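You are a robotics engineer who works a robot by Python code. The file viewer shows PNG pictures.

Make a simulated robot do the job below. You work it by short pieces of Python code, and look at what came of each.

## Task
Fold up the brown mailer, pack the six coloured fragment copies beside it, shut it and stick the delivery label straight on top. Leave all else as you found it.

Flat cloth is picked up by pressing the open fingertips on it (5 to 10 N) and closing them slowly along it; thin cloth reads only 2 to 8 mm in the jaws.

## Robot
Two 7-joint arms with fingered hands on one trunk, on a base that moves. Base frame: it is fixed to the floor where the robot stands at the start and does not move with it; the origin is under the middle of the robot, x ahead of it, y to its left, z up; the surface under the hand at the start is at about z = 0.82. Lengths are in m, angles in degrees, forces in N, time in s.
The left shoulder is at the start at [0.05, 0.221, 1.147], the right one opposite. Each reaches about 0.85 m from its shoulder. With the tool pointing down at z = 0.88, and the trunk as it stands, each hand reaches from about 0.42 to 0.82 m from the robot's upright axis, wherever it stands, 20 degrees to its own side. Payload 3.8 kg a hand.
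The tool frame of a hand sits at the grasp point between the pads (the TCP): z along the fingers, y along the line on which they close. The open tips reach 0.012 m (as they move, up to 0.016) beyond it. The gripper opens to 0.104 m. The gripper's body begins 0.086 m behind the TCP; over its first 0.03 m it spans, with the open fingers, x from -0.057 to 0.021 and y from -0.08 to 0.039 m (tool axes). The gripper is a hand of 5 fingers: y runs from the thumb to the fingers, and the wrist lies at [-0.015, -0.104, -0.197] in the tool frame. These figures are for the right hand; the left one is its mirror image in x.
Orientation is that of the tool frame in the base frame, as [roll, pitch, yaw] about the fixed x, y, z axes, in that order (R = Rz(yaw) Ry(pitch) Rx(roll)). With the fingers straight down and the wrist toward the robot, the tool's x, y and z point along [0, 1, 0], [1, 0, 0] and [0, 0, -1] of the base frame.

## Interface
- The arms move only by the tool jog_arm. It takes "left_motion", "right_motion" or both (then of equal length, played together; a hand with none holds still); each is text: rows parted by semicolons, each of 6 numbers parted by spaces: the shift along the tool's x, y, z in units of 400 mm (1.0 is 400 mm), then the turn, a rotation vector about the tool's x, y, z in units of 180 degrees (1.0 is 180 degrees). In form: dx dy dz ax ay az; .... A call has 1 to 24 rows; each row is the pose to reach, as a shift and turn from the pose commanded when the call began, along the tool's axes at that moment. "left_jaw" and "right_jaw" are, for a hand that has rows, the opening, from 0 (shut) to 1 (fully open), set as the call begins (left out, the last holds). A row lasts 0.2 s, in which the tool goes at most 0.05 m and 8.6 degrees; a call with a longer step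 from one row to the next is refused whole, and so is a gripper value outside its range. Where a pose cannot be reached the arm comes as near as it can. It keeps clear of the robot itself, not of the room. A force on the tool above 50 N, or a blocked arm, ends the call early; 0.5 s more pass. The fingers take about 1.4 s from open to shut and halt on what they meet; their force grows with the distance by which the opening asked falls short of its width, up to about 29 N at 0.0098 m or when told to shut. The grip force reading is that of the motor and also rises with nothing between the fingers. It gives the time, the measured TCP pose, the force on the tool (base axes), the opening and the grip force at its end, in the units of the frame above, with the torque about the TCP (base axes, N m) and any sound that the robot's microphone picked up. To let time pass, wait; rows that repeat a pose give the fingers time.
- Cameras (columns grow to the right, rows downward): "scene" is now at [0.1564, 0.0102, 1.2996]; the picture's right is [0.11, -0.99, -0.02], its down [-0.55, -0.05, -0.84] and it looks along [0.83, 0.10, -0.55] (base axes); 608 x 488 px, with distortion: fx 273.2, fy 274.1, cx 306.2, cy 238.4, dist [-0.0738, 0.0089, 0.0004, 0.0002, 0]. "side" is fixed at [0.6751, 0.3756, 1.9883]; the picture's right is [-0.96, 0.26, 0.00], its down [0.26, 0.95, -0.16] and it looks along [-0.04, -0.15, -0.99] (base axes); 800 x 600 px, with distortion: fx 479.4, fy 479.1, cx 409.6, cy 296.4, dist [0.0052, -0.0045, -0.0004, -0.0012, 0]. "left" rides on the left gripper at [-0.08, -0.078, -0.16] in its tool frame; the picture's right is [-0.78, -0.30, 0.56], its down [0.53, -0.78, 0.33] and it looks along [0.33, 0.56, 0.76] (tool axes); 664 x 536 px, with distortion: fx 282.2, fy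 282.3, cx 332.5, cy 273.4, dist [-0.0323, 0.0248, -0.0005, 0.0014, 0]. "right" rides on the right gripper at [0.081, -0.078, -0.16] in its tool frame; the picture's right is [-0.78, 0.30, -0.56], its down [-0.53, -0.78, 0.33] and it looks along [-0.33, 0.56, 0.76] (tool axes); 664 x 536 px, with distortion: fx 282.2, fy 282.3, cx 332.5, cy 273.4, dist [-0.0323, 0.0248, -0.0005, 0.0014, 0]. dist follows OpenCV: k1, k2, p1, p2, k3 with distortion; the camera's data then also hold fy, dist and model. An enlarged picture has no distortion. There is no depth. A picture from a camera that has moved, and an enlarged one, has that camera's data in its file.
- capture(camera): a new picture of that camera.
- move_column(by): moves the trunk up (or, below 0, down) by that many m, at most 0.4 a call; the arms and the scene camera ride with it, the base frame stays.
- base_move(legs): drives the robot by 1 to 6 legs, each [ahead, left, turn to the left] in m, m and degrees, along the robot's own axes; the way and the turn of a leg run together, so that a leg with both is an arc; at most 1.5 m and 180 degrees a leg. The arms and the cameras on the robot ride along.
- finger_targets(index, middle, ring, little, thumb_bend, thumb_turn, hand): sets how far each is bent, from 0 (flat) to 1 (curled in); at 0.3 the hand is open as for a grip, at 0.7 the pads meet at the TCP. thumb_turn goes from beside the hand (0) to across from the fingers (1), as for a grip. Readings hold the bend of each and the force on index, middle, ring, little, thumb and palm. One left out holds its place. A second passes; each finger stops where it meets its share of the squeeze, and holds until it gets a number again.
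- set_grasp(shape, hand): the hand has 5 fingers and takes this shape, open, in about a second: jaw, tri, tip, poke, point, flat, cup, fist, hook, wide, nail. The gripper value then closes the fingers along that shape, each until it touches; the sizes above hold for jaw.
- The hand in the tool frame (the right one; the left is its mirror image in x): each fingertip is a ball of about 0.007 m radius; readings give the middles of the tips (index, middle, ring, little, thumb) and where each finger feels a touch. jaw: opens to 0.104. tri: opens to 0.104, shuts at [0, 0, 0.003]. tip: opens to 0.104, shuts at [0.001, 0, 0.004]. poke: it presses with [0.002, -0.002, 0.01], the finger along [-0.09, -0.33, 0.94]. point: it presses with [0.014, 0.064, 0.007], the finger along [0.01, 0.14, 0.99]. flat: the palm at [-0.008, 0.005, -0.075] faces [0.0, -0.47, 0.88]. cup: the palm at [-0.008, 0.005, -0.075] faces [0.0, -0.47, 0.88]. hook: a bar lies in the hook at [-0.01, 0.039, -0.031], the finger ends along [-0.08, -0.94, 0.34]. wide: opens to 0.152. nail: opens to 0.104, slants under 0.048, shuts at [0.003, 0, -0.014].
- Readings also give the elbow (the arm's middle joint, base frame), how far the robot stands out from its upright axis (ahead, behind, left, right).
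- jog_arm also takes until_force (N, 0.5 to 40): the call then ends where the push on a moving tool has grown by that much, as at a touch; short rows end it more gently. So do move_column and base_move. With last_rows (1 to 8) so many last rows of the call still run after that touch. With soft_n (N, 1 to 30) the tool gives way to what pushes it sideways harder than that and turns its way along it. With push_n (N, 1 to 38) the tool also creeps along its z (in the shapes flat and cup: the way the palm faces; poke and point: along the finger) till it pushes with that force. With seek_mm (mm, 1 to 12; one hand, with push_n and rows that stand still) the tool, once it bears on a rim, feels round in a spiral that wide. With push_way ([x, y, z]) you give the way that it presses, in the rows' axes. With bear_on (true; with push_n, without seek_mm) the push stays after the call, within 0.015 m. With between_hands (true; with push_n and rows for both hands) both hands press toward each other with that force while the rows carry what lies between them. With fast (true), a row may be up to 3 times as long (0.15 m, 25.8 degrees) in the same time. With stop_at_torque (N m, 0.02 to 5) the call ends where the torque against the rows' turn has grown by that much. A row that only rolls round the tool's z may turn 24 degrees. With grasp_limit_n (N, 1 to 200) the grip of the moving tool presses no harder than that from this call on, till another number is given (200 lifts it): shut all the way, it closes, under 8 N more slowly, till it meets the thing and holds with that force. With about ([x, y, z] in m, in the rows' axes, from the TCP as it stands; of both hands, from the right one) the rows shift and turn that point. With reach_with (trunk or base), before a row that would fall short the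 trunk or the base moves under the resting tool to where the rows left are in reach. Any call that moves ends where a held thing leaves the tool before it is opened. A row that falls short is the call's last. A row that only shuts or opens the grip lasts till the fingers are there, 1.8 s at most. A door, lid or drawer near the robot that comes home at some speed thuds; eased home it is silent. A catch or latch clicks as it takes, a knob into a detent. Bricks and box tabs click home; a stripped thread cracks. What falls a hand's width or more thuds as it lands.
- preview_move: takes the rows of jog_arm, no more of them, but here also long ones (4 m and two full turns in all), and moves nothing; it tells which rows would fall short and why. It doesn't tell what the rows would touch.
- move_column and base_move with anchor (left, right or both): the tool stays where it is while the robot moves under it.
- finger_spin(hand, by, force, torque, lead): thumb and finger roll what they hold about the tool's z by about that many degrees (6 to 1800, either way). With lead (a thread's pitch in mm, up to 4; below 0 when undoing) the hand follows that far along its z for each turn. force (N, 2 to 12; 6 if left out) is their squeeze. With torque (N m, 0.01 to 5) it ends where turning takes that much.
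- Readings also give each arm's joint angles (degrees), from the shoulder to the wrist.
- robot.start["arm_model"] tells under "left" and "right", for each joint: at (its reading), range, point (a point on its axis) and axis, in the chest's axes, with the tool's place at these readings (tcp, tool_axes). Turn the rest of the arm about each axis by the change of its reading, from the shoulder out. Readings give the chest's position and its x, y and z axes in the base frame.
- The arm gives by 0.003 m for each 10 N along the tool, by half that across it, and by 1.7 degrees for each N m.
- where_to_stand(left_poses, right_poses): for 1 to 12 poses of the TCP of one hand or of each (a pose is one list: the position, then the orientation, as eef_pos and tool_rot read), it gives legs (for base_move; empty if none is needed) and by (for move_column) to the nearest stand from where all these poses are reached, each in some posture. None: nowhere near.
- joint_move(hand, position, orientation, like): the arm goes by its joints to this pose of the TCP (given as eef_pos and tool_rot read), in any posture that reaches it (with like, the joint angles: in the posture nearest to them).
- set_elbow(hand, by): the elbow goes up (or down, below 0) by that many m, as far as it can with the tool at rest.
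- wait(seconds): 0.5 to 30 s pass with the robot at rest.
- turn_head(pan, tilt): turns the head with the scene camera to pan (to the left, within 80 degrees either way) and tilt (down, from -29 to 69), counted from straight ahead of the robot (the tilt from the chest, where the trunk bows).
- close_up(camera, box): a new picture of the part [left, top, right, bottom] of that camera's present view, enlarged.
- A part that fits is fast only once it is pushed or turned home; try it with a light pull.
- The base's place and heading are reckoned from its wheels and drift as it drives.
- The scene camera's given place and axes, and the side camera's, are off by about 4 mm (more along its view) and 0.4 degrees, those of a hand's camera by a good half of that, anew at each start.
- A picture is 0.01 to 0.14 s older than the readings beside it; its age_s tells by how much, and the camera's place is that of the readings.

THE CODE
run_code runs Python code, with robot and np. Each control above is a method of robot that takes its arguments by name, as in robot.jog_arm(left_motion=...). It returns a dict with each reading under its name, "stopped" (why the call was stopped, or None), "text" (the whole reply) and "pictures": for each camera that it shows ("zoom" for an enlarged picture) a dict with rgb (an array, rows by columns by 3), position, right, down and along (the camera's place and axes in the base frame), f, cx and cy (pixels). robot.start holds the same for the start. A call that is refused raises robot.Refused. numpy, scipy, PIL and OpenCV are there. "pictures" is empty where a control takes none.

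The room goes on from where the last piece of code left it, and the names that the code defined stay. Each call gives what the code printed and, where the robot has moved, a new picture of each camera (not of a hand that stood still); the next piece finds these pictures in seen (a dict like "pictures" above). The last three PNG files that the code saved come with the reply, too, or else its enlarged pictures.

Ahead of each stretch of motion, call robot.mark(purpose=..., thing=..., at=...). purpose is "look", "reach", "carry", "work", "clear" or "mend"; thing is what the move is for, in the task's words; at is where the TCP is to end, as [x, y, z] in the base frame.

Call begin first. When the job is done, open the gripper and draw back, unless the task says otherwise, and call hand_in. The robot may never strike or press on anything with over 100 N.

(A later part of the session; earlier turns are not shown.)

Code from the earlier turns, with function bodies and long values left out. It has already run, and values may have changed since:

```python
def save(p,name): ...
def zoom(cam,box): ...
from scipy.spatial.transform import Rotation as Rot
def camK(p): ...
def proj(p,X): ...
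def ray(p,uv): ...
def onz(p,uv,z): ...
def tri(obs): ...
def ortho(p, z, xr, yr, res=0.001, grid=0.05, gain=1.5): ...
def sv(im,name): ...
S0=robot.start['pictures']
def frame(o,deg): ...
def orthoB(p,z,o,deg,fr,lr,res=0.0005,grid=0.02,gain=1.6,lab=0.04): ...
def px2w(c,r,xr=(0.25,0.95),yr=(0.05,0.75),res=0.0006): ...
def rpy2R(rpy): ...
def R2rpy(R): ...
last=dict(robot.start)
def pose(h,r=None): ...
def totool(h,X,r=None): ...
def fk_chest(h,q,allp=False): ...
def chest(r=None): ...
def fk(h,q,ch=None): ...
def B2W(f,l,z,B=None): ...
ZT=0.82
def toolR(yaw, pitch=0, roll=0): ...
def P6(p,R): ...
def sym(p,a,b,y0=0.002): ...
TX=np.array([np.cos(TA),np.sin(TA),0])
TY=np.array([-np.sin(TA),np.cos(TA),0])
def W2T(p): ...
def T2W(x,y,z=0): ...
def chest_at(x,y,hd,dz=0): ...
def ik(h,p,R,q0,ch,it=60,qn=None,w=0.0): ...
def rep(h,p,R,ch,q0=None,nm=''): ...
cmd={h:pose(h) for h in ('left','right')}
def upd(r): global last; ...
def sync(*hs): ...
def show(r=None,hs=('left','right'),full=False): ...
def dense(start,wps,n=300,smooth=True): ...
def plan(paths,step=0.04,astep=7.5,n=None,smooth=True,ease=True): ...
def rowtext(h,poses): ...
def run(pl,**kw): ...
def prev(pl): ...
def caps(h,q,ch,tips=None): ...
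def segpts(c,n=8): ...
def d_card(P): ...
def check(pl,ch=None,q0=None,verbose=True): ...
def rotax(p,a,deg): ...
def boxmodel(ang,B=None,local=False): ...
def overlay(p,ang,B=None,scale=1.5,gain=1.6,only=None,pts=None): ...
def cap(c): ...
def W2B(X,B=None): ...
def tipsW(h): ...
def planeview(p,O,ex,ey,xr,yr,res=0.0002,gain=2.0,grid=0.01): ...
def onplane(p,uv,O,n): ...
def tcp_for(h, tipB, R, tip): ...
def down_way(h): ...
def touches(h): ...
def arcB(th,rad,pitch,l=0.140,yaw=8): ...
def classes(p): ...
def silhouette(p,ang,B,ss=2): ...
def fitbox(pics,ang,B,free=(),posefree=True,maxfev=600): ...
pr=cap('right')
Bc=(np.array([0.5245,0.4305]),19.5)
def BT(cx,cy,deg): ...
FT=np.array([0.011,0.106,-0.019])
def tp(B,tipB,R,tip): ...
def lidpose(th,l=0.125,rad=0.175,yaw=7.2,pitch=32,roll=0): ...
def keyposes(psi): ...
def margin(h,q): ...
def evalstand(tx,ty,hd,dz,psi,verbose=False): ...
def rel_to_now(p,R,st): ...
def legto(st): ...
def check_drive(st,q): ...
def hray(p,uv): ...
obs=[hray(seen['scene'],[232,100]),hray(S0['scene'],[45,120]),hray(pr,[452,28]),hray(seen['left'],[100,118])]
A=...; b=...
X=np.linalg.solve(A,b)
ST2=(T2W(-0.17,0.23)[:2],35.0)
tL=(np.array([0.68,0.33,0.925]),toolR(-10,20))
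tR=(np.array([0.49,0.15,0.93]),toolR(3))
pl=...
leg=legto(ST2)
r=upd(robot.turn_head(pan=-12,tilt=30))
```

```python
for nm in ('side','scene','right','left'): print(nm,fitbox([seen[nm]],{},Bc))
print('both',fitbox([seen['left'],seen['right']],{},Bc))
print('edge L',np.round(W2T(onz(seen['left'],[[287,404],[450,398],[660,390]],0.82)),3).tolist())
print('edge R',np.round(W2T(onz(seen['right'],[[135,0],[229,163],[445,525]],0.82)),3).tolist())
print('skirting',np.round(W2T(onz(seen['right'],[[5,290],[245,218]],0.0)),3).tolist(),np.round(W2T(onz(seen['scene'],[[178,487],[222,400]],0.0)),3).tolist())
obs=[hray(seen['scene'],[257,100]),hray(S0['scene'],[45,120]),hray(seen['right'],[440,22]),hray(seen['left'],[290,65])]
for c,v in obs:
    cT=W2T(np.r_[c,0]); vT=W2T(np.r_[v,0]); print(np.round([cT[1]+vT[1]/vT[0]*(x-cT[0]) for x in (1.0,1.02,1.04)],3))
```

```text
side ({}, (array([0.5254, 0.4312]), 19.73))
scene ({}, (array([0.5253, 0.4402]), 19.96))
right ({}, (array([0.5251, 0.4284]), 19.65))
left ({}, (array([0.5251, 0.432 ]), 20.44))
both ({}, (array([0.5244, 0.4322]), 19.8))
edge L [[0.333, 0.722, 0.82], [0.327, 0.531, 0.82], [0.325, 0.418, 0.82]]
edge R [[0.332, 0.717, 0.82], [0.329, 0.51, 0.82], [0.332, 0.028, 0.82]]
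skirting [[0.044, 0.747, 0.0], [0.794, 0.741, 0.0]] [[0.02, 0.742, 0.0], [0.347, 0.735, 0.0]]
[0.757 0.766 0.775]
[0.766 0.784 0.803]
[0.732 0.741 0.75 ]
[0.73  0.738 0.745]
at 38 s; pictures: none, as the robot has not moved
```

```python
Bc=(np.array([0.525,0.431]),19.8)
import inspect
_check_src=None
def check(pl,ch=None,q0=None,verbose=True):
    ch=ch or chest(); q={h:np.array((q0 or {}).get(h,last[h+'_joint angles']),float) for h in ('left','right')}
    N=len(next(iter(pl.values()))); best={}
    def rec(k,v,info):
        if k not in best or v<best[k][0]: best[k]=(round(float(v),3),)+info
    for i in range(N):
        for h in pl:
            q[h],ep,er,_=ik(h,pl[h][i][0],pl[h][i][1],q[h],ch); rec('ik_'+h,-ep,(i,round(er,1))); rec('lim_'+h,margin(h,q[h]),(i,))
        C={h:caps(h,q[h],ch) for h in q}
        for h in C:
            for c in C[h]:
                P=segpts(c); T=W2T(P)
                rec('wall',0.755-T[:,1].max()-c[3],(i,h,c[0])); rec('backwall',1.01-T[:,0].max()-c[3],(i,h,c[0])); rec('card',d_card(P).min()-c[3],(i,h,c[0]))
                if h in pl and (c[0][0]!='f' and c[0]!='thumb' or c[0]=='fore'):
                    rec('table',np.hypot(np.maximum(0,0.329-T[:,0]),np.maximum(0,T[:,2]-0.82)).min()-c[3],(i,h,c[0]))
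        for a in C['left']:
            for b in C['right']:
                rec('hands',np.linalg.norm(segpts(a)[:,None]-segpts(b)[None],axis=2).min()-a[3]-b[3],(i,a[0],b[0]))
    if verbose: print(N,'rows',best,{h:np.round(q[h]).astype(int).tolist() for h in pl})
    return q
def outline(ang,B):
    out=[]
    for k,v in boxmodel(ang,B).items():
        vv=np.vstack([v,v[:1]]); out+= [vv[i]+np.linspace(0,1,8)[:,None]*(vv[i+1]-vv[i]) for i in range(len(v))]
    return np.vstack(out)
PUR=np.array([0.428,0.108]); YEL=np.array([0.915,0.212])
def Binterp(Ba,Bb,s,sa=None): return (Ba[0]+(Bb[0]-Ba[0])*s,Ba[1]+(Bb[1]-Ba[1])*(s if sa is None else sa))
B97=BT(0.468,0.305,97.2)
def dragB(s): 
    c=W2T(np.r_[Bc[0],0]); e=W2T(np.r_[B97[0],0])
    return (T2W(c[0]+(e[0]-c[0])*s,c[1]+(e[1]-c[1])*s**1.3)[:2],Bc[1]+(B97[1]-Bc[1])*s)
for s in np.linspace(0,1,11):
    O=outline({},dragB(s)); T=W2T(O)
    print(round(s,1),'wall',round(0.755-T[:,1].max(),3),'back',round(1.0-T[:,0].max(),3),'minTx',round(T[:,0].min(),3),'purple',round(np.linalg.norm(O[:,:2]-PUR,axis=1).min()-0.035,3),'yellow',round(np.linalg.norm(O[:,:2]-YEL,axis=1).min()-0.035,3))
PSI=10
hold=lambda B,z,f=-0.02,l=0.0,psi=None:(B2W(f,l,z,B=B),toolR(B[1]+(PSI if psi is None else psi)))
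Rl=toolR(7.2,30); preL=(T2W(0.25,0.555,0.89)-Rl@FT,Rl)
pl=plan({'left':[preL],'right':[hold(Bc,0.06,f=-0.07),hold(Bc,0.02)]}); q=check(pl)
dr={'right':[hold(dragB(s),0.013) for s in np.linspace(0,1,23)[1:]]}; check(dr,q0=q)
```

```text
0.0 wall 0.088 back 0.009 minTx 0.38 purple 0.05 yellow 0.113
0.1 wall 0.092 back 0.023 minTx 0.353 purple 0.051 yellow 0.151
0.2 wall 0.092 back 0.043 minTx 0.327 purple 0.055 yellow 0.142
0.3 wall 0.077 back 0.07 minTx 0.304 purple 0.064 yellow 0.132
0.4 wall 0.057 back 0.104 minTx 0.272 purple 0.071 yellow 0.133
0.5 wall 0.037 back 0.144 minTx 0.242 purple 0.075 yellow 0.142
0.6 wall 0.024 back 0.173 minTx 0.218 purple 0.077 yellow 0.153
0.7 wall 0.019 back 0.198 minTx 0.198 purple 0.075 yellow 0.157
0.8 wall 0.02 back 0.206 minTx 0.184 purple 0.07 yellow 0.159
0.9 wall 0.029 back 0.218 minTx 0.176 purple 0.062 yellow 0.165
1.0 wall 0.045 back 0.234 minTx 0.17 purple 0.052 yellow 0.181
10 rows {'ik_left': (-0.0, 9, 0.0), 'lim_left': (13.122, 9), 'ik_right': (-0.0, 9, 0.0), 'lim_right': (9.204, 0), 'wall': (0.025, 8, 'left', 'elbow'), 'backwall': (0.377, 9, 'right', 'f3'), 'card': (0.265, 9, 'right', 'fore'), 'table': (0.078, 9, 'right', 'palm1'), 'hands': (0.051, 1, 'cam', 'cam')} {'left': [-1, 54, -27, 131, 2, -30, 42], 'right': [63, 25, -42, 63, 31, -66, 28]}
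22 rows {'ik_right': (-0.0, 21, 0.0), 'lim_right': (35.227, 21), 'wall': (0.026, 21, 'left', 'elbow'), 'backwall': (0.38, 0, 'right', 'f3'), 'card': (0.156, 21, 'right', 'j6'), 'table': (0.071, 0, 'right', 'palm1'), 'hands': (0.229, 0, 'f0', 'cam')} {'right': [58, 38, -37, 66, 84, -80, -63]}
at 38 s; pictures: none, as the robot has not moved
```

```python
for yw,ty in [(7,0.555),(20,0.555),(28,0.555)]:
    Rl=toolR(yw,30)
    pl=plan({'left':[(T2W(0.305,ty,0.88)-Rl@FT,Rl),(T2W(0.305,ty,0.755)-Rl@FT,Rl)],'right':[hold(Bc,0.06,f=-0.07),hold(Bc,0.02)]}); q=check(pl)
    print(np.round(W2T(fk('left',q['left'])[2][[1,3,5]]),3).tolist())
```

```text
10 rows {'ik_left': (-0.0, 9, 0.0), 'lim_left': (19.902, 3), 'ik_right': (-0.0, 9, 0.0), 'lim_right': (9.204, 0), 'wall': (0.031, 4, 'left', 'elbow'), 'backwall': (0.377, 9, 'right', 'f3'), 'card': (0.265, 9, 'right', 'fore'), 'table': (0.078, 9, 'right', 'palm1'), 'hands': (0.056, 1, 'cam', 'cam')} {'left': [7, 35, -36, 100, -5, -14, 35], 'right': [63, 25, -42, 63, 31, -66, 28]}
[[-0.229, 0.448, 1.146], [-0.281, 0.591, 0.896], [0.034, 0.56, 0.804]]
10 rows {'ik_left': (-0.0, 9, 0.0), 'lim_left': (18.528, 4), 'ik_right': (-0.0, 9, 0.0), 'lim_right': (9.204, 0), 'wall': (0.05, 2, 'left', 'elbow'), 'backwall': (0.377, 9, 'right', 'f3'), 'card': (0.265, 9, 'right', 'fore'), 'table': (0.078, 9, 'right', 'palm1'), 'hands': (0.045, 1, 'cam', 'cam')} {'left': [5, 28, -38, 102, -36, -28, 62], 'right': [63, 25, -42, 63, 31, -66, 28]}
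[[-0.229, 0.448, 1.146], [-0.276, 0.557, 0.878], [0.04, 0.499, 0.804]]
10 rows {'ik_left': (-0.0, 9, 0.0), 'lim_left': (19.509, 4), 'ik_right': (-0.0, 9, 0.0), 'lim_right': (9.204, 0), 'wall': (0.056, 0, 'left', 'elbow'), 'backwall': (0.377, 9, 'right', 'f3'), 'card': (0.265, 9, 'right', 'fore'), 'table': (0.078, 9, 'right', 'palm1'), 'hands': (0.039, 1, 'cam', 'cam')} {'left': [9, 26, -46, 101, -45, -41, 74], 'right': [63, 25, -42, 63, 31, -66, 28]}
[[-0.229, 0.448, 1.146], [-0.257, 0.557, 0.875], [0.05, 0.462, 0.804]]
at 38 s; pictures: none, as the robot has not moved
```

```python
Rl=toolR(16,30)
pl=plan({'left':[(T2W(0.30,0.56,0.88)-Rl@FT,Rl),(T2W(0.305,0.56,0.765)-Rl@FT,Rl)],'right':[hold(Bc,0.075,f=-0.09,l=-0.015),hold(Bc,0.019)]},step=0.035); q=check(pl); print(prev(pl))
robot.mark(purpose='reach',thing='brown mailer',at=hold(Bc,0.013)[0].tolist())
r=run(pl,right_jaw=1.0); show(r); print(np.round(W2T(tipsW('left')),3)); print(np.round(W2B(tipsW('right'),Bc),4))
```

```text
11 rows {'ik_left': (-0.0, 10, 0.0), 'lim_left': (17.766, 4), 'ik_right': (-0.0, 10, 0.0), 'lim_right': (8.531, 0), 'wall': (0.043, 3, 'left', 'elbow'), 'backwall': (0.377, 10, 'right', 'f3'), 'card': (0.264, 9, 'right', 'fore'), 'table': (0.077, 10, 'right', 'palm1'), 'hands': (0.053, 1, 'cam', 'cam')} {'left': [5, 30, -35, 104, -25, -24, 52], 'right': [63, 25, -42, 63, 30, -66, 28]}
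every row is in reach
left fingertips at the last pose, as now bent (base frame): [[0.228, 0.568, 0.765], [0.234, 0.593, 0.768], [0.219, 0.61, 0.765], [0.188, 0.625, 0.765], [0.193, 0.527, 0.764]]
right fingertips at the last pose, as now bent (base frame): [[0.555, 0.457, 0.836], [0.564, 0.443, 0.835], [0.574, 0.429, 0.839], [0.579, 0.414, 0.858], [0.457, 0.394, 0.838]]
t 43.2 stopped: None {}
  left [0.1582, 0.5564, 0.6958] [150.0, 0.0, 105.9] F [-0.2, 0.6, 0.1] w 0.096 ff [0.0, 0.0, 0.0, 0.1, 0.0, 0.0] q [4, 29, -35, 104, -25, -24, 51] elbT [-0.283, 0.563, 0.883]
  right [0.5087, 0.4248, 0.8396] [-179.7, 0.1, 120.0] F [-0.4, 1.7, 0.1] w 0.094 ff [0.0, 0.0, 0.0, 0.1, 0.0, 0.0] q [62, 24, -41, 62, 30, -66, 27] elbT [0.23, 0.08, 1.006]
[[0.298 0.532 0.766]
 [0.307 0.556 0.768]
 [0.293 0.575 0.765]
 [0.266 0.594 0.765]
 [0.257 0.496 0.765]]
[[ 0.038   0.0157  0.0167]
 [ 0.0431 -0.0009  0.0152]
 [ 0.0472 -0.0177  0.0192]
 [ 0.0461 -0.0323  0.0381]
 [-0.0754 -0.0106  0.0187]]
at 43 s; pictures: scene, right, left, side
```

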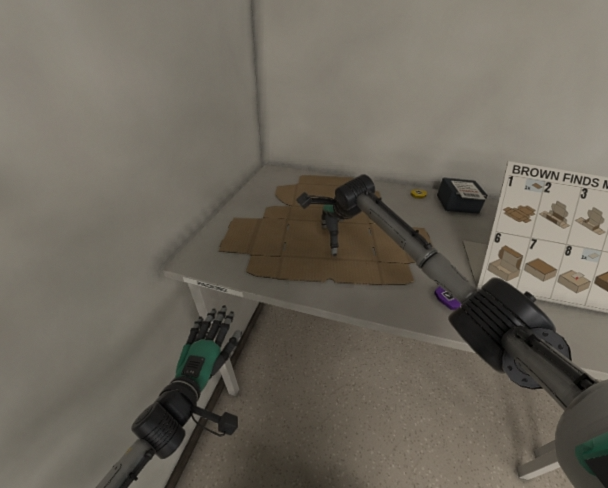

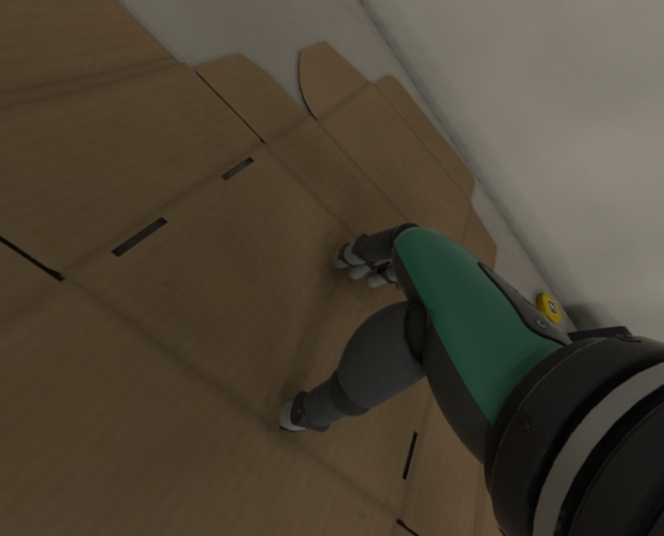

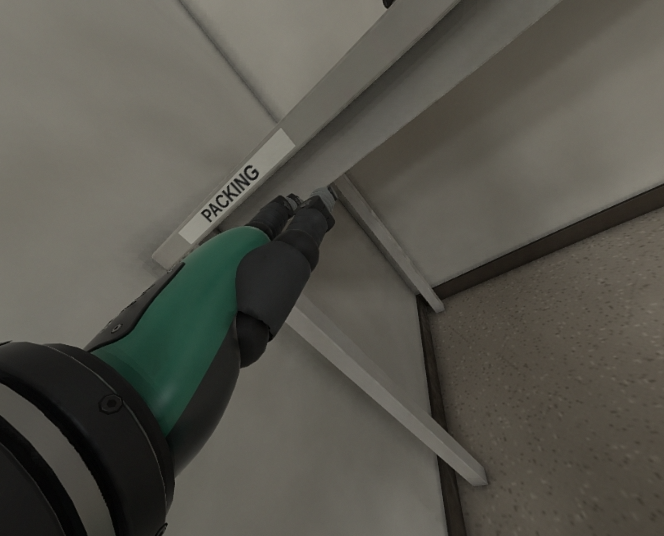

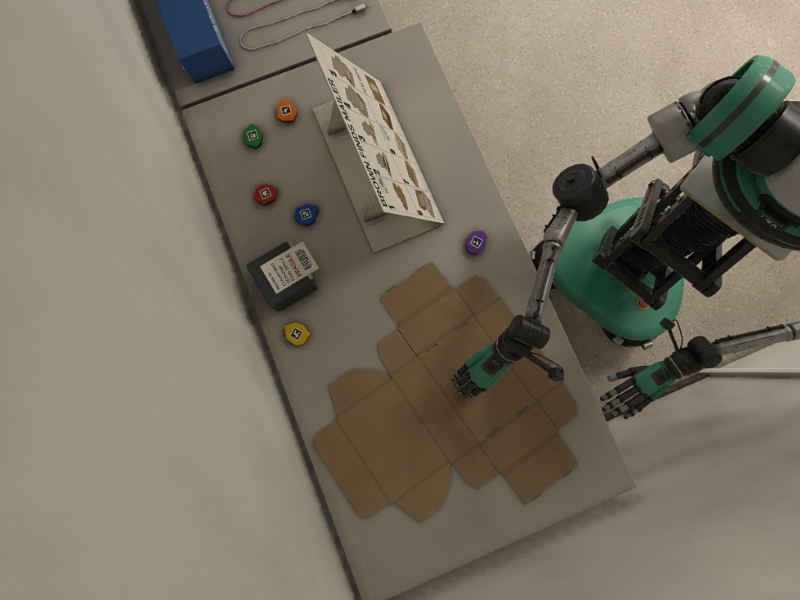

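```python
hold=lambda B,z,f=-0.02,l=0.0,psi=None:(B2W(f,l,z,B=B),toolR(B[1]+(PSI if psi is None else psi),1.2))
robot.mark(purpose='work',thing='brown mailer: turn it out over the table edge',at=hold(B97,0.013)[0].tolist())
pl={'right':[hold(Bc,0.015),hold(Bc,0.013),hold(Bc,0.0125),hold(Bc,0.0125)]+[hold(dragB(s),0.0125) for s in (0.015,0.05,0.10,0.16,0.22,0.28,0.34,0.385,0.4)]}
r=run(pl,push_n=11,bear_on=True); show(r,('right',))
Bn=fitbox([seen['side']],{},dragB(0.38))[1]; print(dragB(0.4),Bn)
```

```text
t 46.4 stopped: None {}
  right [0.4744, 0.3972, 0.8335] [178.9, -0.3, 150.5] F [0.0, 5.3, 10.8] w 0.0912 ff [0.0, 1.3, 0.0, 0.0, 10.7, 0.1] q [56, 33, -37, 71, 55, -62, -9] elbT [0.221, 0.021, 0.994]
(array([0.48474881, 0.40851803]), 50.760000000000005) (array([0.5247, 0.4317]), 19.62)
at 46 s; pictures: scene, right, side
```

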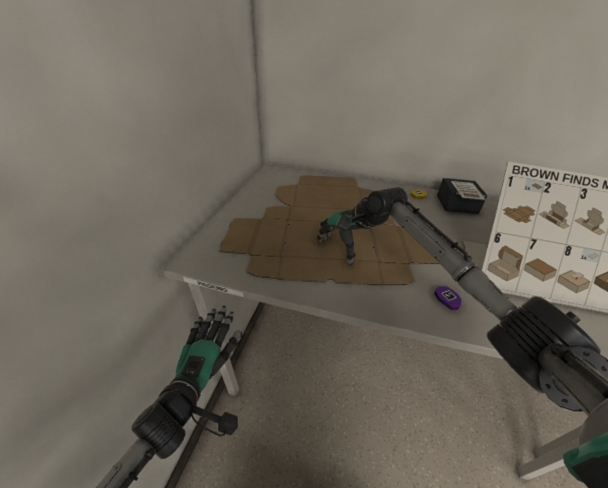

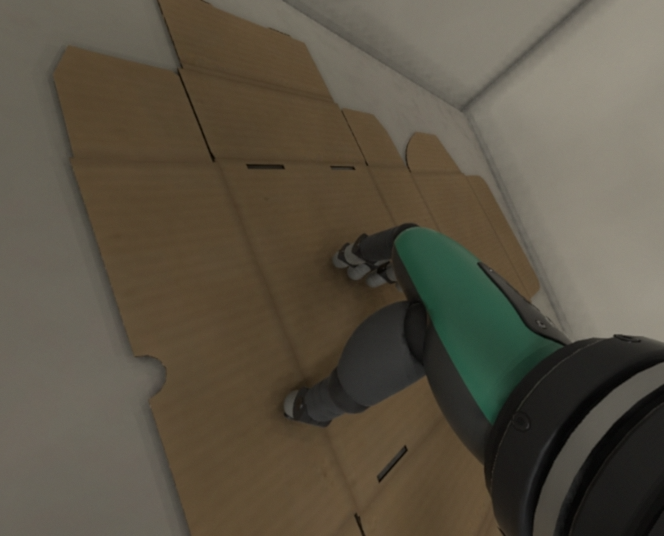

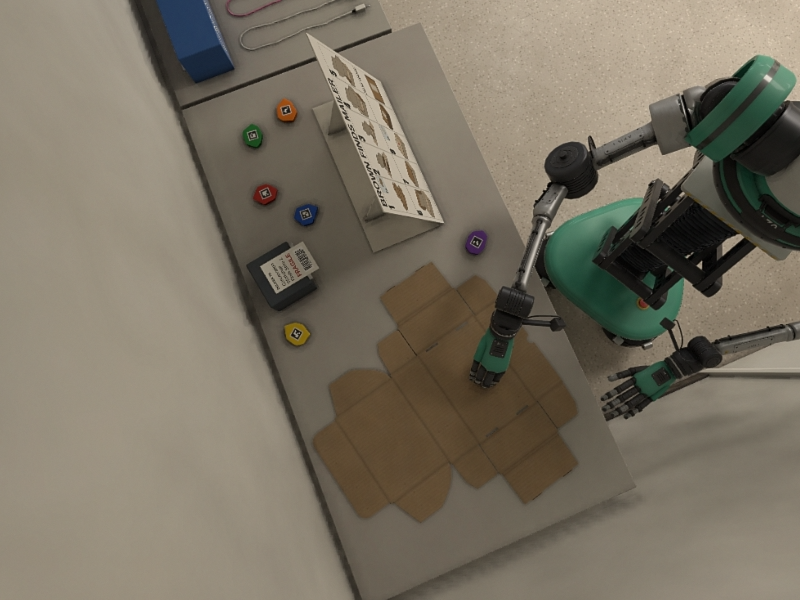

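```python
print(r['text'])
z7=zoom('right',[250,220,410,440]); sv(overlay(z7,None,scale=1.3,gain=2.2,pts=tipsW('right')),'c.png')
print(np.round(W2B(tipsW('right'),Bc),4))
```

```text
time_s: 46.4
left_eef_pos: [0.1567, 0.5589, 0.6966]
left_tool_rot: [149.8, 0.0, 106.0]
left_wrist_force: [-0.4, 0.3, -0.2]
left_wrist_torque: [-0.01, 0.04, 0.02]
left_width: 0.096
left_grasp_force: 0.0
left_shape: flat
left_bend: [0.01, 0.0, 0.0, 0.0, 0.71, 0.0]
left_finger forces: [0.0, 0.1, 0.0, 0.1, 0.1, 0.0]
left_fingertips: [[-0.0113, 0.0963, -0.0252], [0.0112, 0.1082, -0.0214], [0.0318, 0.0972, -0.0243], [0.0549, 0.076, -0.0361], [-0.0407, 0.0561, -0.0473]]
left_joint angles: [3.9, 28.9, -34.8, 103.5, -25.1, -23.9, 50.7]
left_elbow: [-0.351, 0.5235, 0.8834]
right_eef_pos: [0.4744, 0.3972, 0.8335]
right_tool_rot: [178.9, -0.3, 150.5]
right_wrist_force: [0.0, 5.3, 10.8]
right_still pressing with: 11
right_wrist_torque: [-0.35, 0.26, -0.12]
right_width: 0.0912
right_grasp_force: 0.1
right_shape: jaw
right_bend: [0.31, 0.3, 0.3, 0.3, 0.38, 0.97]
right_finger forces: [0.0, 1.3, 0.0, 0.0, 10.7, 0.1]
right_fingertips: [[0.0059, 0.0574, 0.0026], [-0.0113, 0.0595, 0.0041], [-0.0286, 0.0605, 0.0001], [-0.0428, 0.0568, -0.0187], [-0.0003, -0.0523, 0.0024]]
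right_touch: [-, [-0.0102, 0.061, 0.0122], -, -, [0.0036, -0.0582, 0.0103]]
right_joint angles: [55.8, 33.3, -37.3, 71.2, 54.7, -61.8, -8.9]
right_elbow: [0.2169, 0.0486, 0.9944]
right joints allow a turn about the tool's z of: [120.0, -50.0]
trunk travel left (down, up): [-0.225, 0.231]
robot x, y, heading: [-0.198, 0.2043, 34.5]
stands out: [0.741, 0.348, 0.425, 0.442]
chest position: [-0.1901, 0.2125, 1.1526]
chest axes: [[0.8141, 0.5636, -0.14], [-0.5694, 0.8221, -0.001], [0.1145, 0.0805, 0.9902]]
head pan, tilt: [-12.0, 30.1]
[[-0.0194  0.0273  0.012 ]
 [-0.0065  0.0156  0.0105]
 [ 0.0055  0.0031  0.0144]
 [ 0.0117 -0.0104  0.0331]
 [-0.0985 -0.0489  0.0101]]
at 48 s; pictures: c.png
```

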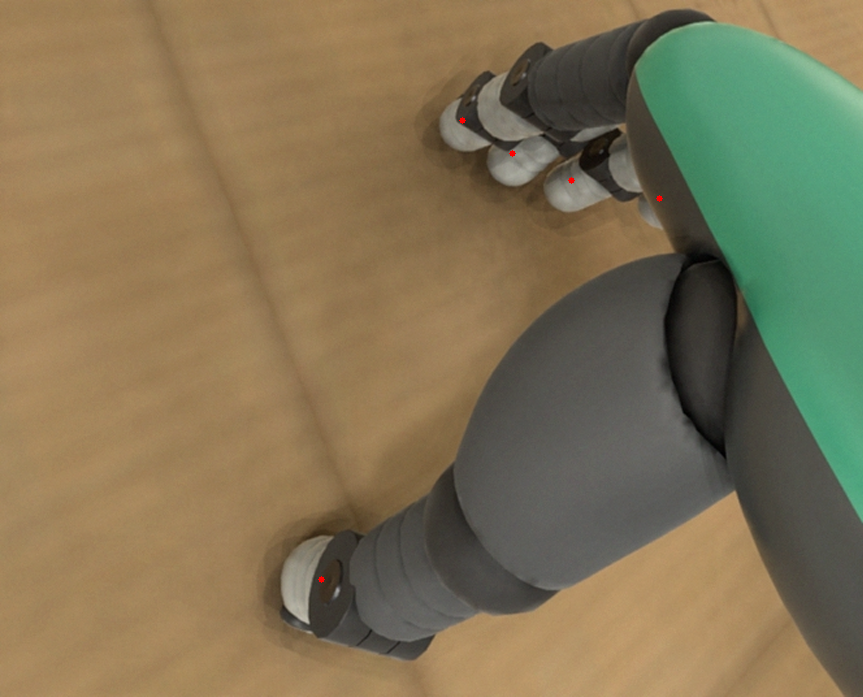

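```python
PSI=25
hold=lambda B,z,f=-0.05,l=-0.02,psi=None:(B2W(f,l,z,B=B),toolR(B[1]+(PSI if psi is None else psi),0))
robot.mark(purpose='mend',thing='brown mailer: take a wider hold on the pads',at=hold(Bc,0.0)[0].tolist())
sync('right')
pl=plan({'right':[(cmd['right'][0]+np.array([0,0,0.008]),cmd['right'][1]),hold(Bc,0.022)]},step=0.02); r=run(pl)
r=upd(robot.set_grasp(shape='wide',hand='right')); show(r,('right',)); print(r['right_fingertips'],r['right_bend']); print(np.round(W2B(tipsW('right'),Bc),4))
z7=zoom('right',[200,180,460,480]); sv(overlay(z7,None,scale=1.3,gain=2.2,pts=tipsW('right')),'c.png')
```

```text
t 51.3 stopped: None {}
  right [0.4842, 0.3913, 0.8329] [179.7, 0.1, 135.0] F [-0.3, 0.3, -0.1] w 0.1505 ff [0.0, 0.1, 0.1, 0.0, 0.0, 0.1] q [55, 33, -38, 74, 42, -64, 12] elbT [0.222, 0.021, 0.99]
[[0.0061, 0.0818, -0.0128], [-0.0111, 0.0816, -0.0125], [-0.0287, 0.0814, -0.0134], [-0.0453, 0.0765, -0.035], [0.0001, -0.0837, -0.0143]] [0.14, 0.17, 0.15, 0.02, 0.0, 1.0]
[[ 0.0195  0.0168  0.0261]
 [ 0.0267  0.0012  0.0258]
 [ 0.034  -0.0149  0.0268]
 [ 0.0365 -0.032   0.0484]
 [-0.1277 -0.0591  0.0268]]
at 51 s; pictures: scene, right, side, c.png
```

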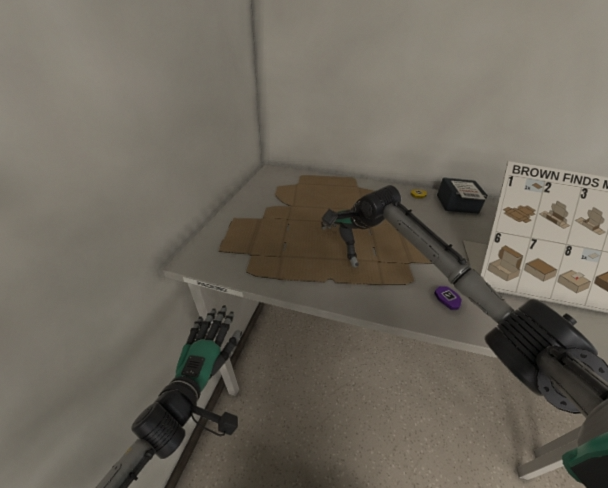

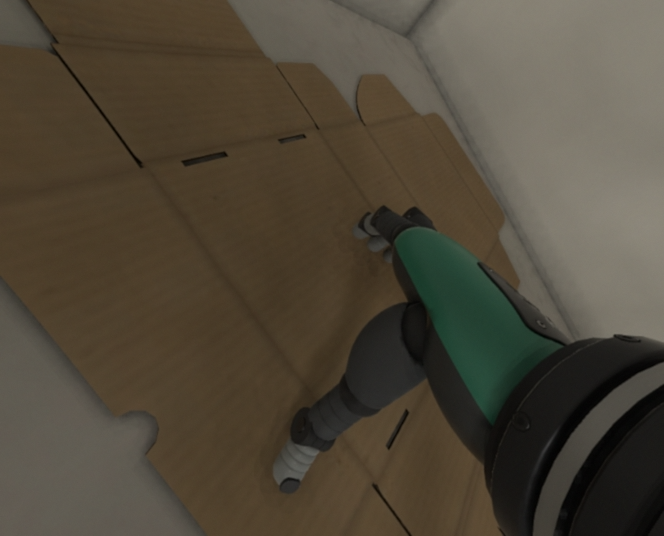

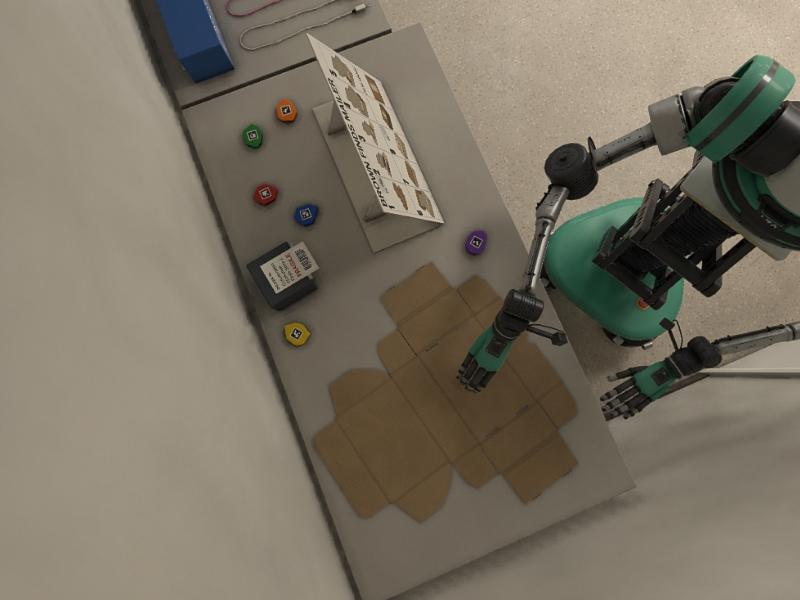

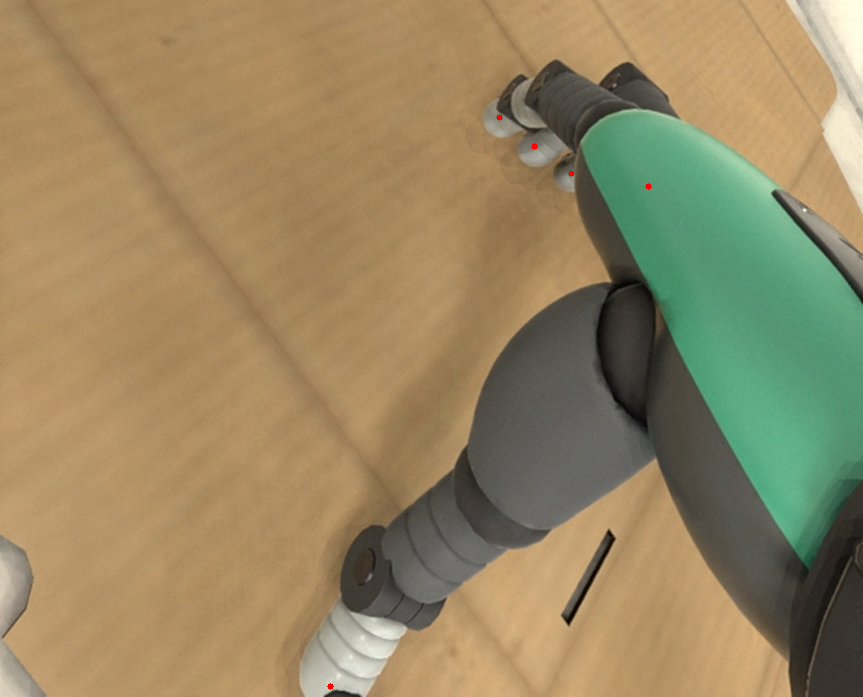

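```python
sync('right')
robot.mark(purpose='work',thing='brown mailer: turn it out over the table edge',at=hold(B97,-0.003)[0].tolist())
zc=-0.005
pl={'right':[hold(Bc,0.004),hold(Bc,-0.002),hold(Bc,zc),hold(Bc,zc),hold(Bc,zc)]+[hold(dragB(s),zc) for s in (0.015,0.05,0.09,0.13,0.17,0.21,0.24,0.25)]}
r=run(pl,push_n=8,bear_on=True); show(r,('right',)); print(r.get('right_touch'),r['right_fingertips'])
Bn=fitbox([seen['side']],{},dragB(0.2))[1]; print(dragB(0.25),Bn)
```

```text
t 54.5 stopped: None {}
  right [0.475, 0.3732, 0.8152] [179.2, 0.0, 153.8] F [1.2, 2.2, 9.1] w 0.1518 ff [0.1, 5.6, 0.1, 0.1, 3.0, 0.1] q [53, 36, -36, 72, 58, -60, -15] elbT [0.219, 0.007, 0.986]
[None, [-0.01, 0.0882, -0.0071], None, None, [-0.0005, -0.0835, -0.0085]] [[0.0058, 0.0827, -0.0141], [-0.0107, 0.0842, -0.0136], [-0.028, 0.0838, -0.0168], [-0.046, 0.0771, -0.037], [-0.0018, -0.084, -0.0151]]
(array([0.4996652 , 0.41835626]), 39.150000000000006) (array([0.5253, 0.4309]), 19.75)
at 54 s; pictures: scene, right, side
```

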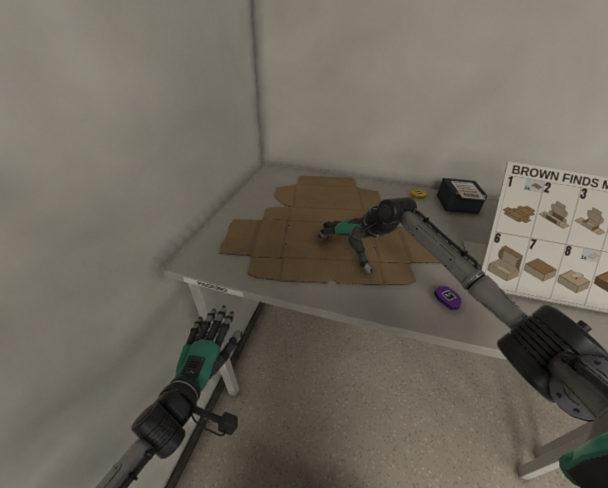

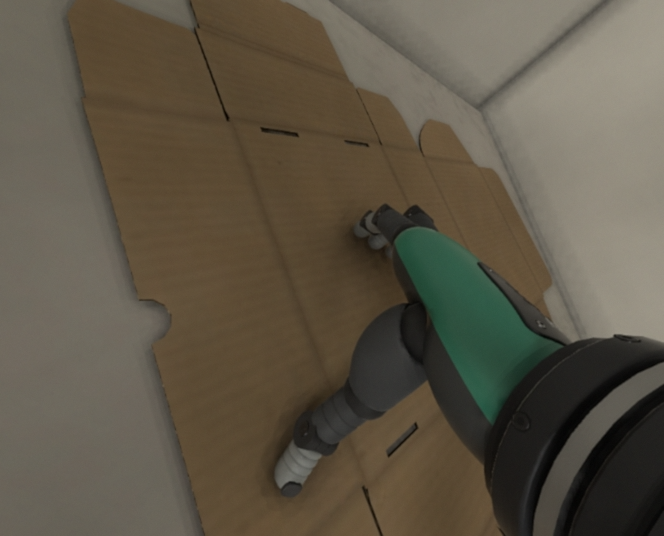

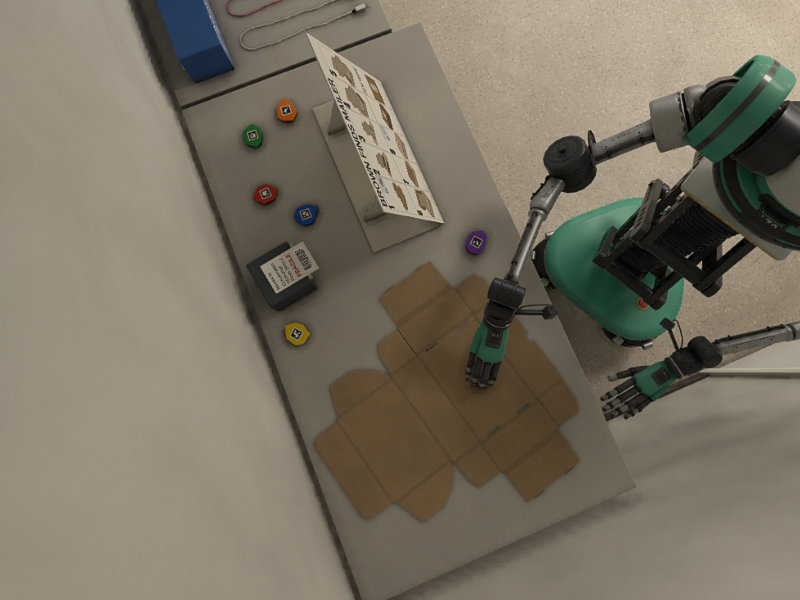

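```python
print(r['right_wrist_torque'])
Bc=fitbox([seen['side']],{},Bc)[1]; print(Bc, fitbox([seen['scene']],{},Bc), fitbox([seen['right']],{},Bc))
PIV=T2W(0.573,0.247)[:2]
def rotB(B,P,deg):
    R=Rot.from_euler('z',deg,degrees=True).as_matrix()[:2,:2]; return (P+R@(np.array(B[0])-P),B[1]+deg)
PHI=97.2-Bc[1]
for d in np.linspace(0,PHI,8):
    Bq=rotB(Bc,PIV,d); O=outline({},Bq); T=W2T(O)
    print(round(d),'centre',np.round(W2T(np.r_[Bq[0],0]),3),'wall',round(0.755-T[:,1].max(),3),'back',round(1.0-T[:,0].max(),3),'minTx',round(T[:,0].min(),3),'purple',round(np.linalg.norm(O[:,:2]-PUR,axis=1).min()-0.035,3),'pull',np.round(W2T(B2W(0.086,0.24,0,Bq)),3))
dS=0.07*TX
c,C=chest(); ch3=(c+dS,C)
PT=np.array([-0.014,0.063,0.0])
def pull(d,z,pitch,yaw,f=0.086,l=0.24): 
    return tp(rotB(Bc,PIV,d),(f,l,z),toolR(yaw,pitch),PT)
seq=[pull(0,0.0075,14,20,f=0.095),pull(20,0.0075,12,18),pull(42,0.0075,12,14),pull(52,0.0,20,10),pull(65,-0.004,35,2),pull(PHI,-0.004,45,-5)]
q=last['left_joint angles']
for p,R in seq: q=rep('left',p,R,ch3,q)
```

```text
[0.19, -0.18, -0.1]
(array([0.5239, 0.4283]), 20.7) ({}, (array([0.5237, 0.4387]), 20.96)) ({}, (array([0.527 , 0.4248]), 20.28))
0 centre [0.573 0.359 0.   ] wall 0.091 back 0.011 minTx 0.377 purple 0.048 pull [0.601 0.613 0.82 ]
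11 centre [0.552 0.357 0.   ] wall 0.097 back 0.039 minTx 0.333 purple 0.05 pull [0.531 0.611 0.82 ]
22 centre [0.532 0.351 0.   ] wall 0.076 back 0.08 minTx 0.293 purple 0.055 pull [0.463 0.597 0.82 ]
33 centre [0.513 0.342 0.   ] wall 0.05 back 0.134 minTx 0.245 purple 0.062 pull [0.399 0.57  0.82 ]
44 centre [0.496 0.328 0.   ] wall 0.032 back 0.183 minTx 0.206 purple 0.063 pull [0.341 0.531 0.82 ]
55 centre [0.482 0.312 0.   ] wall 0.031 back 0.215 minTx 0.179 purple 0.057 pull [0.291 0.481 0.82 ]
66 centre [0.471 0.294 0.   ] wall 0.045 back 0.225 minTx 0.167 purple 0.042 pull [0.252 0.424 0.82 ]
76 centre [0.464 0.274 0.   ] wall 0.076 back 0.238 minTx 0.166 purple 0.02 pull [0.224 0.36  0.82 ]
 left err 0.000 0.0 [68, 5, -53, 41, 30, -38, 20] elbowT [0.07 0.57 1.02] wristT [0.4  0.6  0.98]
 left err 0.000 0.0 [50, 32, -51, 91, 26, -54, 33] elbowT [-0.05  0.65  0.96] wristT [0.27 0.59 0.99]
 left err 0.000 0.0 [34, 48, -50, 122, 19, -58, 43] elbowT [-0.16  0.68  0.97] wristT [0.14 0.54 0.99]
 left err 0.000 0.0 [20, 54, -50, 130, 1, -48, 52] elbowT [-0.21  0.67  0.96] wristT [0.08 0.51 0.95]
 left err 0.000 0.0 [-4, 51, -44, 131, -40, -27, 69] elbowT [-0.28  0.63  0.95] wristT [0.01 0.48 0.88]
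 left err 0.000 0.0 [-31, 23, -24, 125, -83, 7, 83] elbowT [-0.34  0.47  0.92] wristT [-0.02  0.44  0.84]
at 54 s; pictures: none, as the robot has not moved
```

```python
PIV=T2W(0.573,0.249)[:2]
for dy,yw in [(-0.03,0),(-0.03,18),(-0.05,18),(-0.05,30)]:
    dS=0.075*TX+dy*TY; ch3=(c+dS,C)
    seq=[pull(0,0.0075,14,22+yw*0.3,f=0.095),pull(20,0.0075,12,20+yw),pull(42,0.0075,12,16+yw),pull(52,0.0,20,12+yw),pull(65,-0.004,35,5+yw*0.8),pull(PHI,-0.004,42,-5+yw*0.5)]
    p0=pull(0,0.04,14,22+yw*0.3,f=0.10); sync()
    pl=plan({'left':[(cmd['left'][0]+np.array([-0.005,0,0.11]),cmd['left'][1]),(cmd['left'][0]+np.array([0.06,0.01,0.19]),toolR(20,22)),(p0[0]-dS,p0[1])]})
    print(dy,yw); q=check(pl)
    sav=cmd['left']; cmd['left']=p0; pl2=plan({'left':seq}); cmd['left']=sav
    check(pl2,ch3,q)
```

```text
-0.03 0
13 rows {'ik_left': (-0.0, 12, 0.0), 'lim_left': (19.153, 4), 'wall': (0.032, 12, 'left', 'f3'), 'backwall': (0.403, 12, 'right', 'f3'), 'card': (0.187, 0, 'right', 'j6'), 'table': (0.084, 12, 'left', 'palm1'), 'hands': (0.159, 9, 'cam', 'cam')} {'left': [68, 4, -41, 42, 25, -43, 14]}
15 rows {'ik_left': (-0.0, 14, 0.0), 'lim_left': (12.407, 11), 'wall': (0.053, 8, 'left', 'elbow'), 'backwall': (0.328, 14, 'right', 'f3'), 'card': (0.139, 0, 'right', 'fore'), 'table': (0.052, 1, 'left', 'palm1'), 'hands': (0.189, 0, 'cam', 'cam')} {'left': [-26, 37, -27, 128, -33, -2, 45]}
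-0.03 18
13 rows {'ik_left': (-0.0, 12, 0.0), 'lim_left': (19.097, 4), 'wall': (0.034, 12, 'left', 'f3'), 'backwall': (0.403, 12, 'right', 'f3'), 'card': (0.187, 0, 'right', 'j6'), 'table': (0.084, 12, 'left', 'palm1'), 'hands': (0.148, 9, 'cam', 'cam')} {'left': [67, 3, -41, 44, 17, -45, 24]}
15 rows {'ik_left': (-0.0, 14, 0.0), 'lim_left': (10.957, 10), 'wall': (0.064, 0, 'left', 'f3'), 'backwall': (0.328, 14, 'right', 'f3'), 'card': (0.139, 0, 'right', 'fore'), 'table': (0.052, 1, 'left', 'palm1'), 'hands': (0.164, 2, 'cam', 'cam')} {'left': [-10, 49, -50, 129, -75, -31, 94]}
-0.05 18
13 rows {'ik_left': (-0.0, 12, 0.0), 'lim_left': (19.119, 3), 'wall': (0.014, 12, 'left', 'f3'), 'backwall': (0.403, 12, 'right', 'f3'), 'card': (0.187, 0, 'right', 'j6'), 'table': (0.084, 12, 'left', 'palm1'), 'hands': (0.156, 8, 'cam', 'cam')} {'left': [69, 3, -40, 40, 19, -43, 21]}
15 rows {'ik_left': (-0.0, 14, 0.0), 'lim_left': (11.079, 10), 'wall': (0.064, 0, 'left', 'f3'), 'backwall': (0.328, 14, 'right', 'f3'), 'card': (0.12, 14, 'right', 'j6'), 'table': (0.052, 1, 'left', 'palm1'), 'hands': (0.183, 2, 'cam', 'cam')} {'left': [-15, 49, -43, 129, -76, -26, 96]}
-0.05 30
13 rows {'ik_left': (-0.0, 12, 0.0), 'lim_left': (19.142, 3), 'wall': (0.015, 12, 'left', 'f3'), 'backwall': (0.403, 12, 'right', 'f3'), 'card': (0.187, 0, 'right', 'j6'), 'table': (0.084, 12, 'left', 'palm1'), 'hands': (0.148, 9, 'cam', 'cam')} {'left': [68, 2, -40, 40, 14, -45, 27]}
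16 rows {'ik_left': (-0.0, 15, 0.0), 'lim_left': (12.883, 11), 'wall': (0.066, 0, 'left', 'f3'), 'backwall': (0.328, 15, 'right', 'f3'), 'card': (0.12, 15, 'right', 'j6'), 'table': (0.052, 1, 'left', 'palm1'), 'hands': (0.15, 4, 'cam', 'cam')} {'left': [1, 53, -64, 129, -73, -45, 97]}
at 54 s; pictures: none, as the robot has not moved
```

```python
dS=0.075*TX-0.03*TY
robot.mark(purpose='mend',thing='brown mailer: swing it by its edge about a pinned point',at=pull(0,0.0075,14,25,f=0.098)[0].tolist())
r=upd(robot.set_grasp(shape='point',hand='left')); print(r['left_fingertips'])
MID=np.array([-0.011,0.083,-0.0135]); Rpin=toolR(60,-6)
pin=lambda z:(np.array([PIV[0],PIV[1],ZT+z])-Rpin@MID,Rpin)
sync(); p0=pull(0,0.05,14,25,f=0.09,l=0.22)
pl=plan({'left':[(cmd['left'][0]+np.array([-0.005,0,0.11]),cmd['left'][1]),(cmd['left'][0]+np.array([0.06,0.01,0.20]),toolR(20,22)),(p0[0]-dS,p0[1])],
         'right':[(cmd['right'][0]+np.array([0,0,0.025]),cmd['right'][1]),(pin(0.035)[0]-dS,Rpin)]})
q=check(pl); print(prev(pl))
x,y,hd=last['robot x, y, heading']; ST3=(np.array([x,y])+dS[:2],hd); check_drive(ST3,q)
r=run(pl); show(r); print(r['left_fingertips'])
r=upd(robot.base_move(legs=[legto(ST3)])); sync(); show(r); print(r['robot x, y, heading'],ST3)
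for nm in ('scene','right','left'): print(nm,fitbox([cap(nm)],{},Bc))
```

```text
[[-0.0134, 0.0674, -0.0016], [0.0099, -0.0083, -0.0532], [0.0258, -0.0095, -0.0588], [0.039, -0.0124, -0.0597], [-0.0193, 0.0326, -0.0275]]
12 rows {'ik_left': (-0.0, 11, 0.0), 'lim_left': (18.512, 3), 'ik_right': (-0.0, 11, 0.0), 'lim_right': (43.697, 11), 'wall': (0.044, 4, 'left', 'elbow'), 'backwall': (0.402, 0, 'right', 'f3'), 'card': (0.186, 8, 'right', 'j6'), 'table': (0.06, 0, 'right', 'palm1'), 'hands': (0.165, 7, 'cam', 'cam')} {'left': [65, 4, -41, 51, 18, -49, 24], 'right': [39, 56, -29, 100, 63, -70, 0]}
every row is in reach
left fingertips at the last pose, as now bent (base frame): [[0.455, 0.691, 0.871], [0.368, 0.677, 0.904], [0.359, 0.689, 0.908], [0.351, 0.7, 0.91], [0.422, 0.671, 0.888]]
right fingertips at the last pose, as now bent (base frame): [[0.444, 0.346, 0.85], [0.458, 0.338, 0.85], [0.473, 0.33, 0.853], [0.487, 0.318, 0.874], [0.366, 0.2, 0.871]]
leg [ 0.053 -0.061  0.   ] {'wall': (0.107, np.float64(0.0), 'left', 'f3'), 'card': (0.118, np.float64(1.0), 'right', 'j6'), 'table': (0.027, np.float64(1.0), 'right', 'f1'), 'knee': (0.212, np.float64(1.0))}
t 58.5 stopped: None {}
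  left [0.3905, 0.6768, 0.852] [166.2, 0.1, 114.9] F [0.3, 0.6, 0.0] w 0.0 ff [0.0, 0.0, 0.0, 0.0, 0.1, 0.0] q [65, 4, -40, 50, 18, -48, 23] elbT [-0.004, 0.566, 1.006]
  right [0.4061, 0.2709, 0.8445] [-173.1, 0.2, 150.3] F [-0.4, -0.9, -1.1] w 0.1518 ff [0.1, 0.0, 0.0, 0.1, 0.0, 0.0] q [39, 56, -29, 100, 62, -70, 0] elbT [0.181, -0.099, 1.009]
[[-0.014, 0.063, -0.0002], [0.0099, -0.0067, -0.0564], [0.0248, -0.0098, -0.063], [0.0372, -0.0104, -0.0673], [-0.0176, 0.031, -0.0264]]
t 60.0 stopped: None {}
  left [0.4679, 0.6545, 0.8514] [166.2, 0.0, 114.8] F [0.1, -0.5, 1.0] w 0.0 ff [0.0, 0.1, 0.0, 0.0, 0.0, 0.0] q [65, 4, -40, 50, 18, -48, 23] elbT [0.071, 0.542, 1.005]
  right [0.4836, 0.2479, 0.8444] [-173.1, 0.1, 150.2] F [0.1, -0.7, 0.0] w 0.1518 ff [0.1, 0.0, 0.0, 0.0, 0.1, 0.1] q [39, 56, -29, 100, 62, -70, 0] elbT [0.257, -0.129, 1.009]
[-0.1218, 0.1824, 34.6] (array([-0.1198314 ,  0.18393655]), 34.5)
scene ({}, (array([0.5237, 0.4364]), 20.88))
right ({}, (array([0.5238, 0.4275]), 19.92))
left ({}, (array([0.5213, 0.4098]), 21.93))
at 60 s; pictures: scene, right, left, side
```

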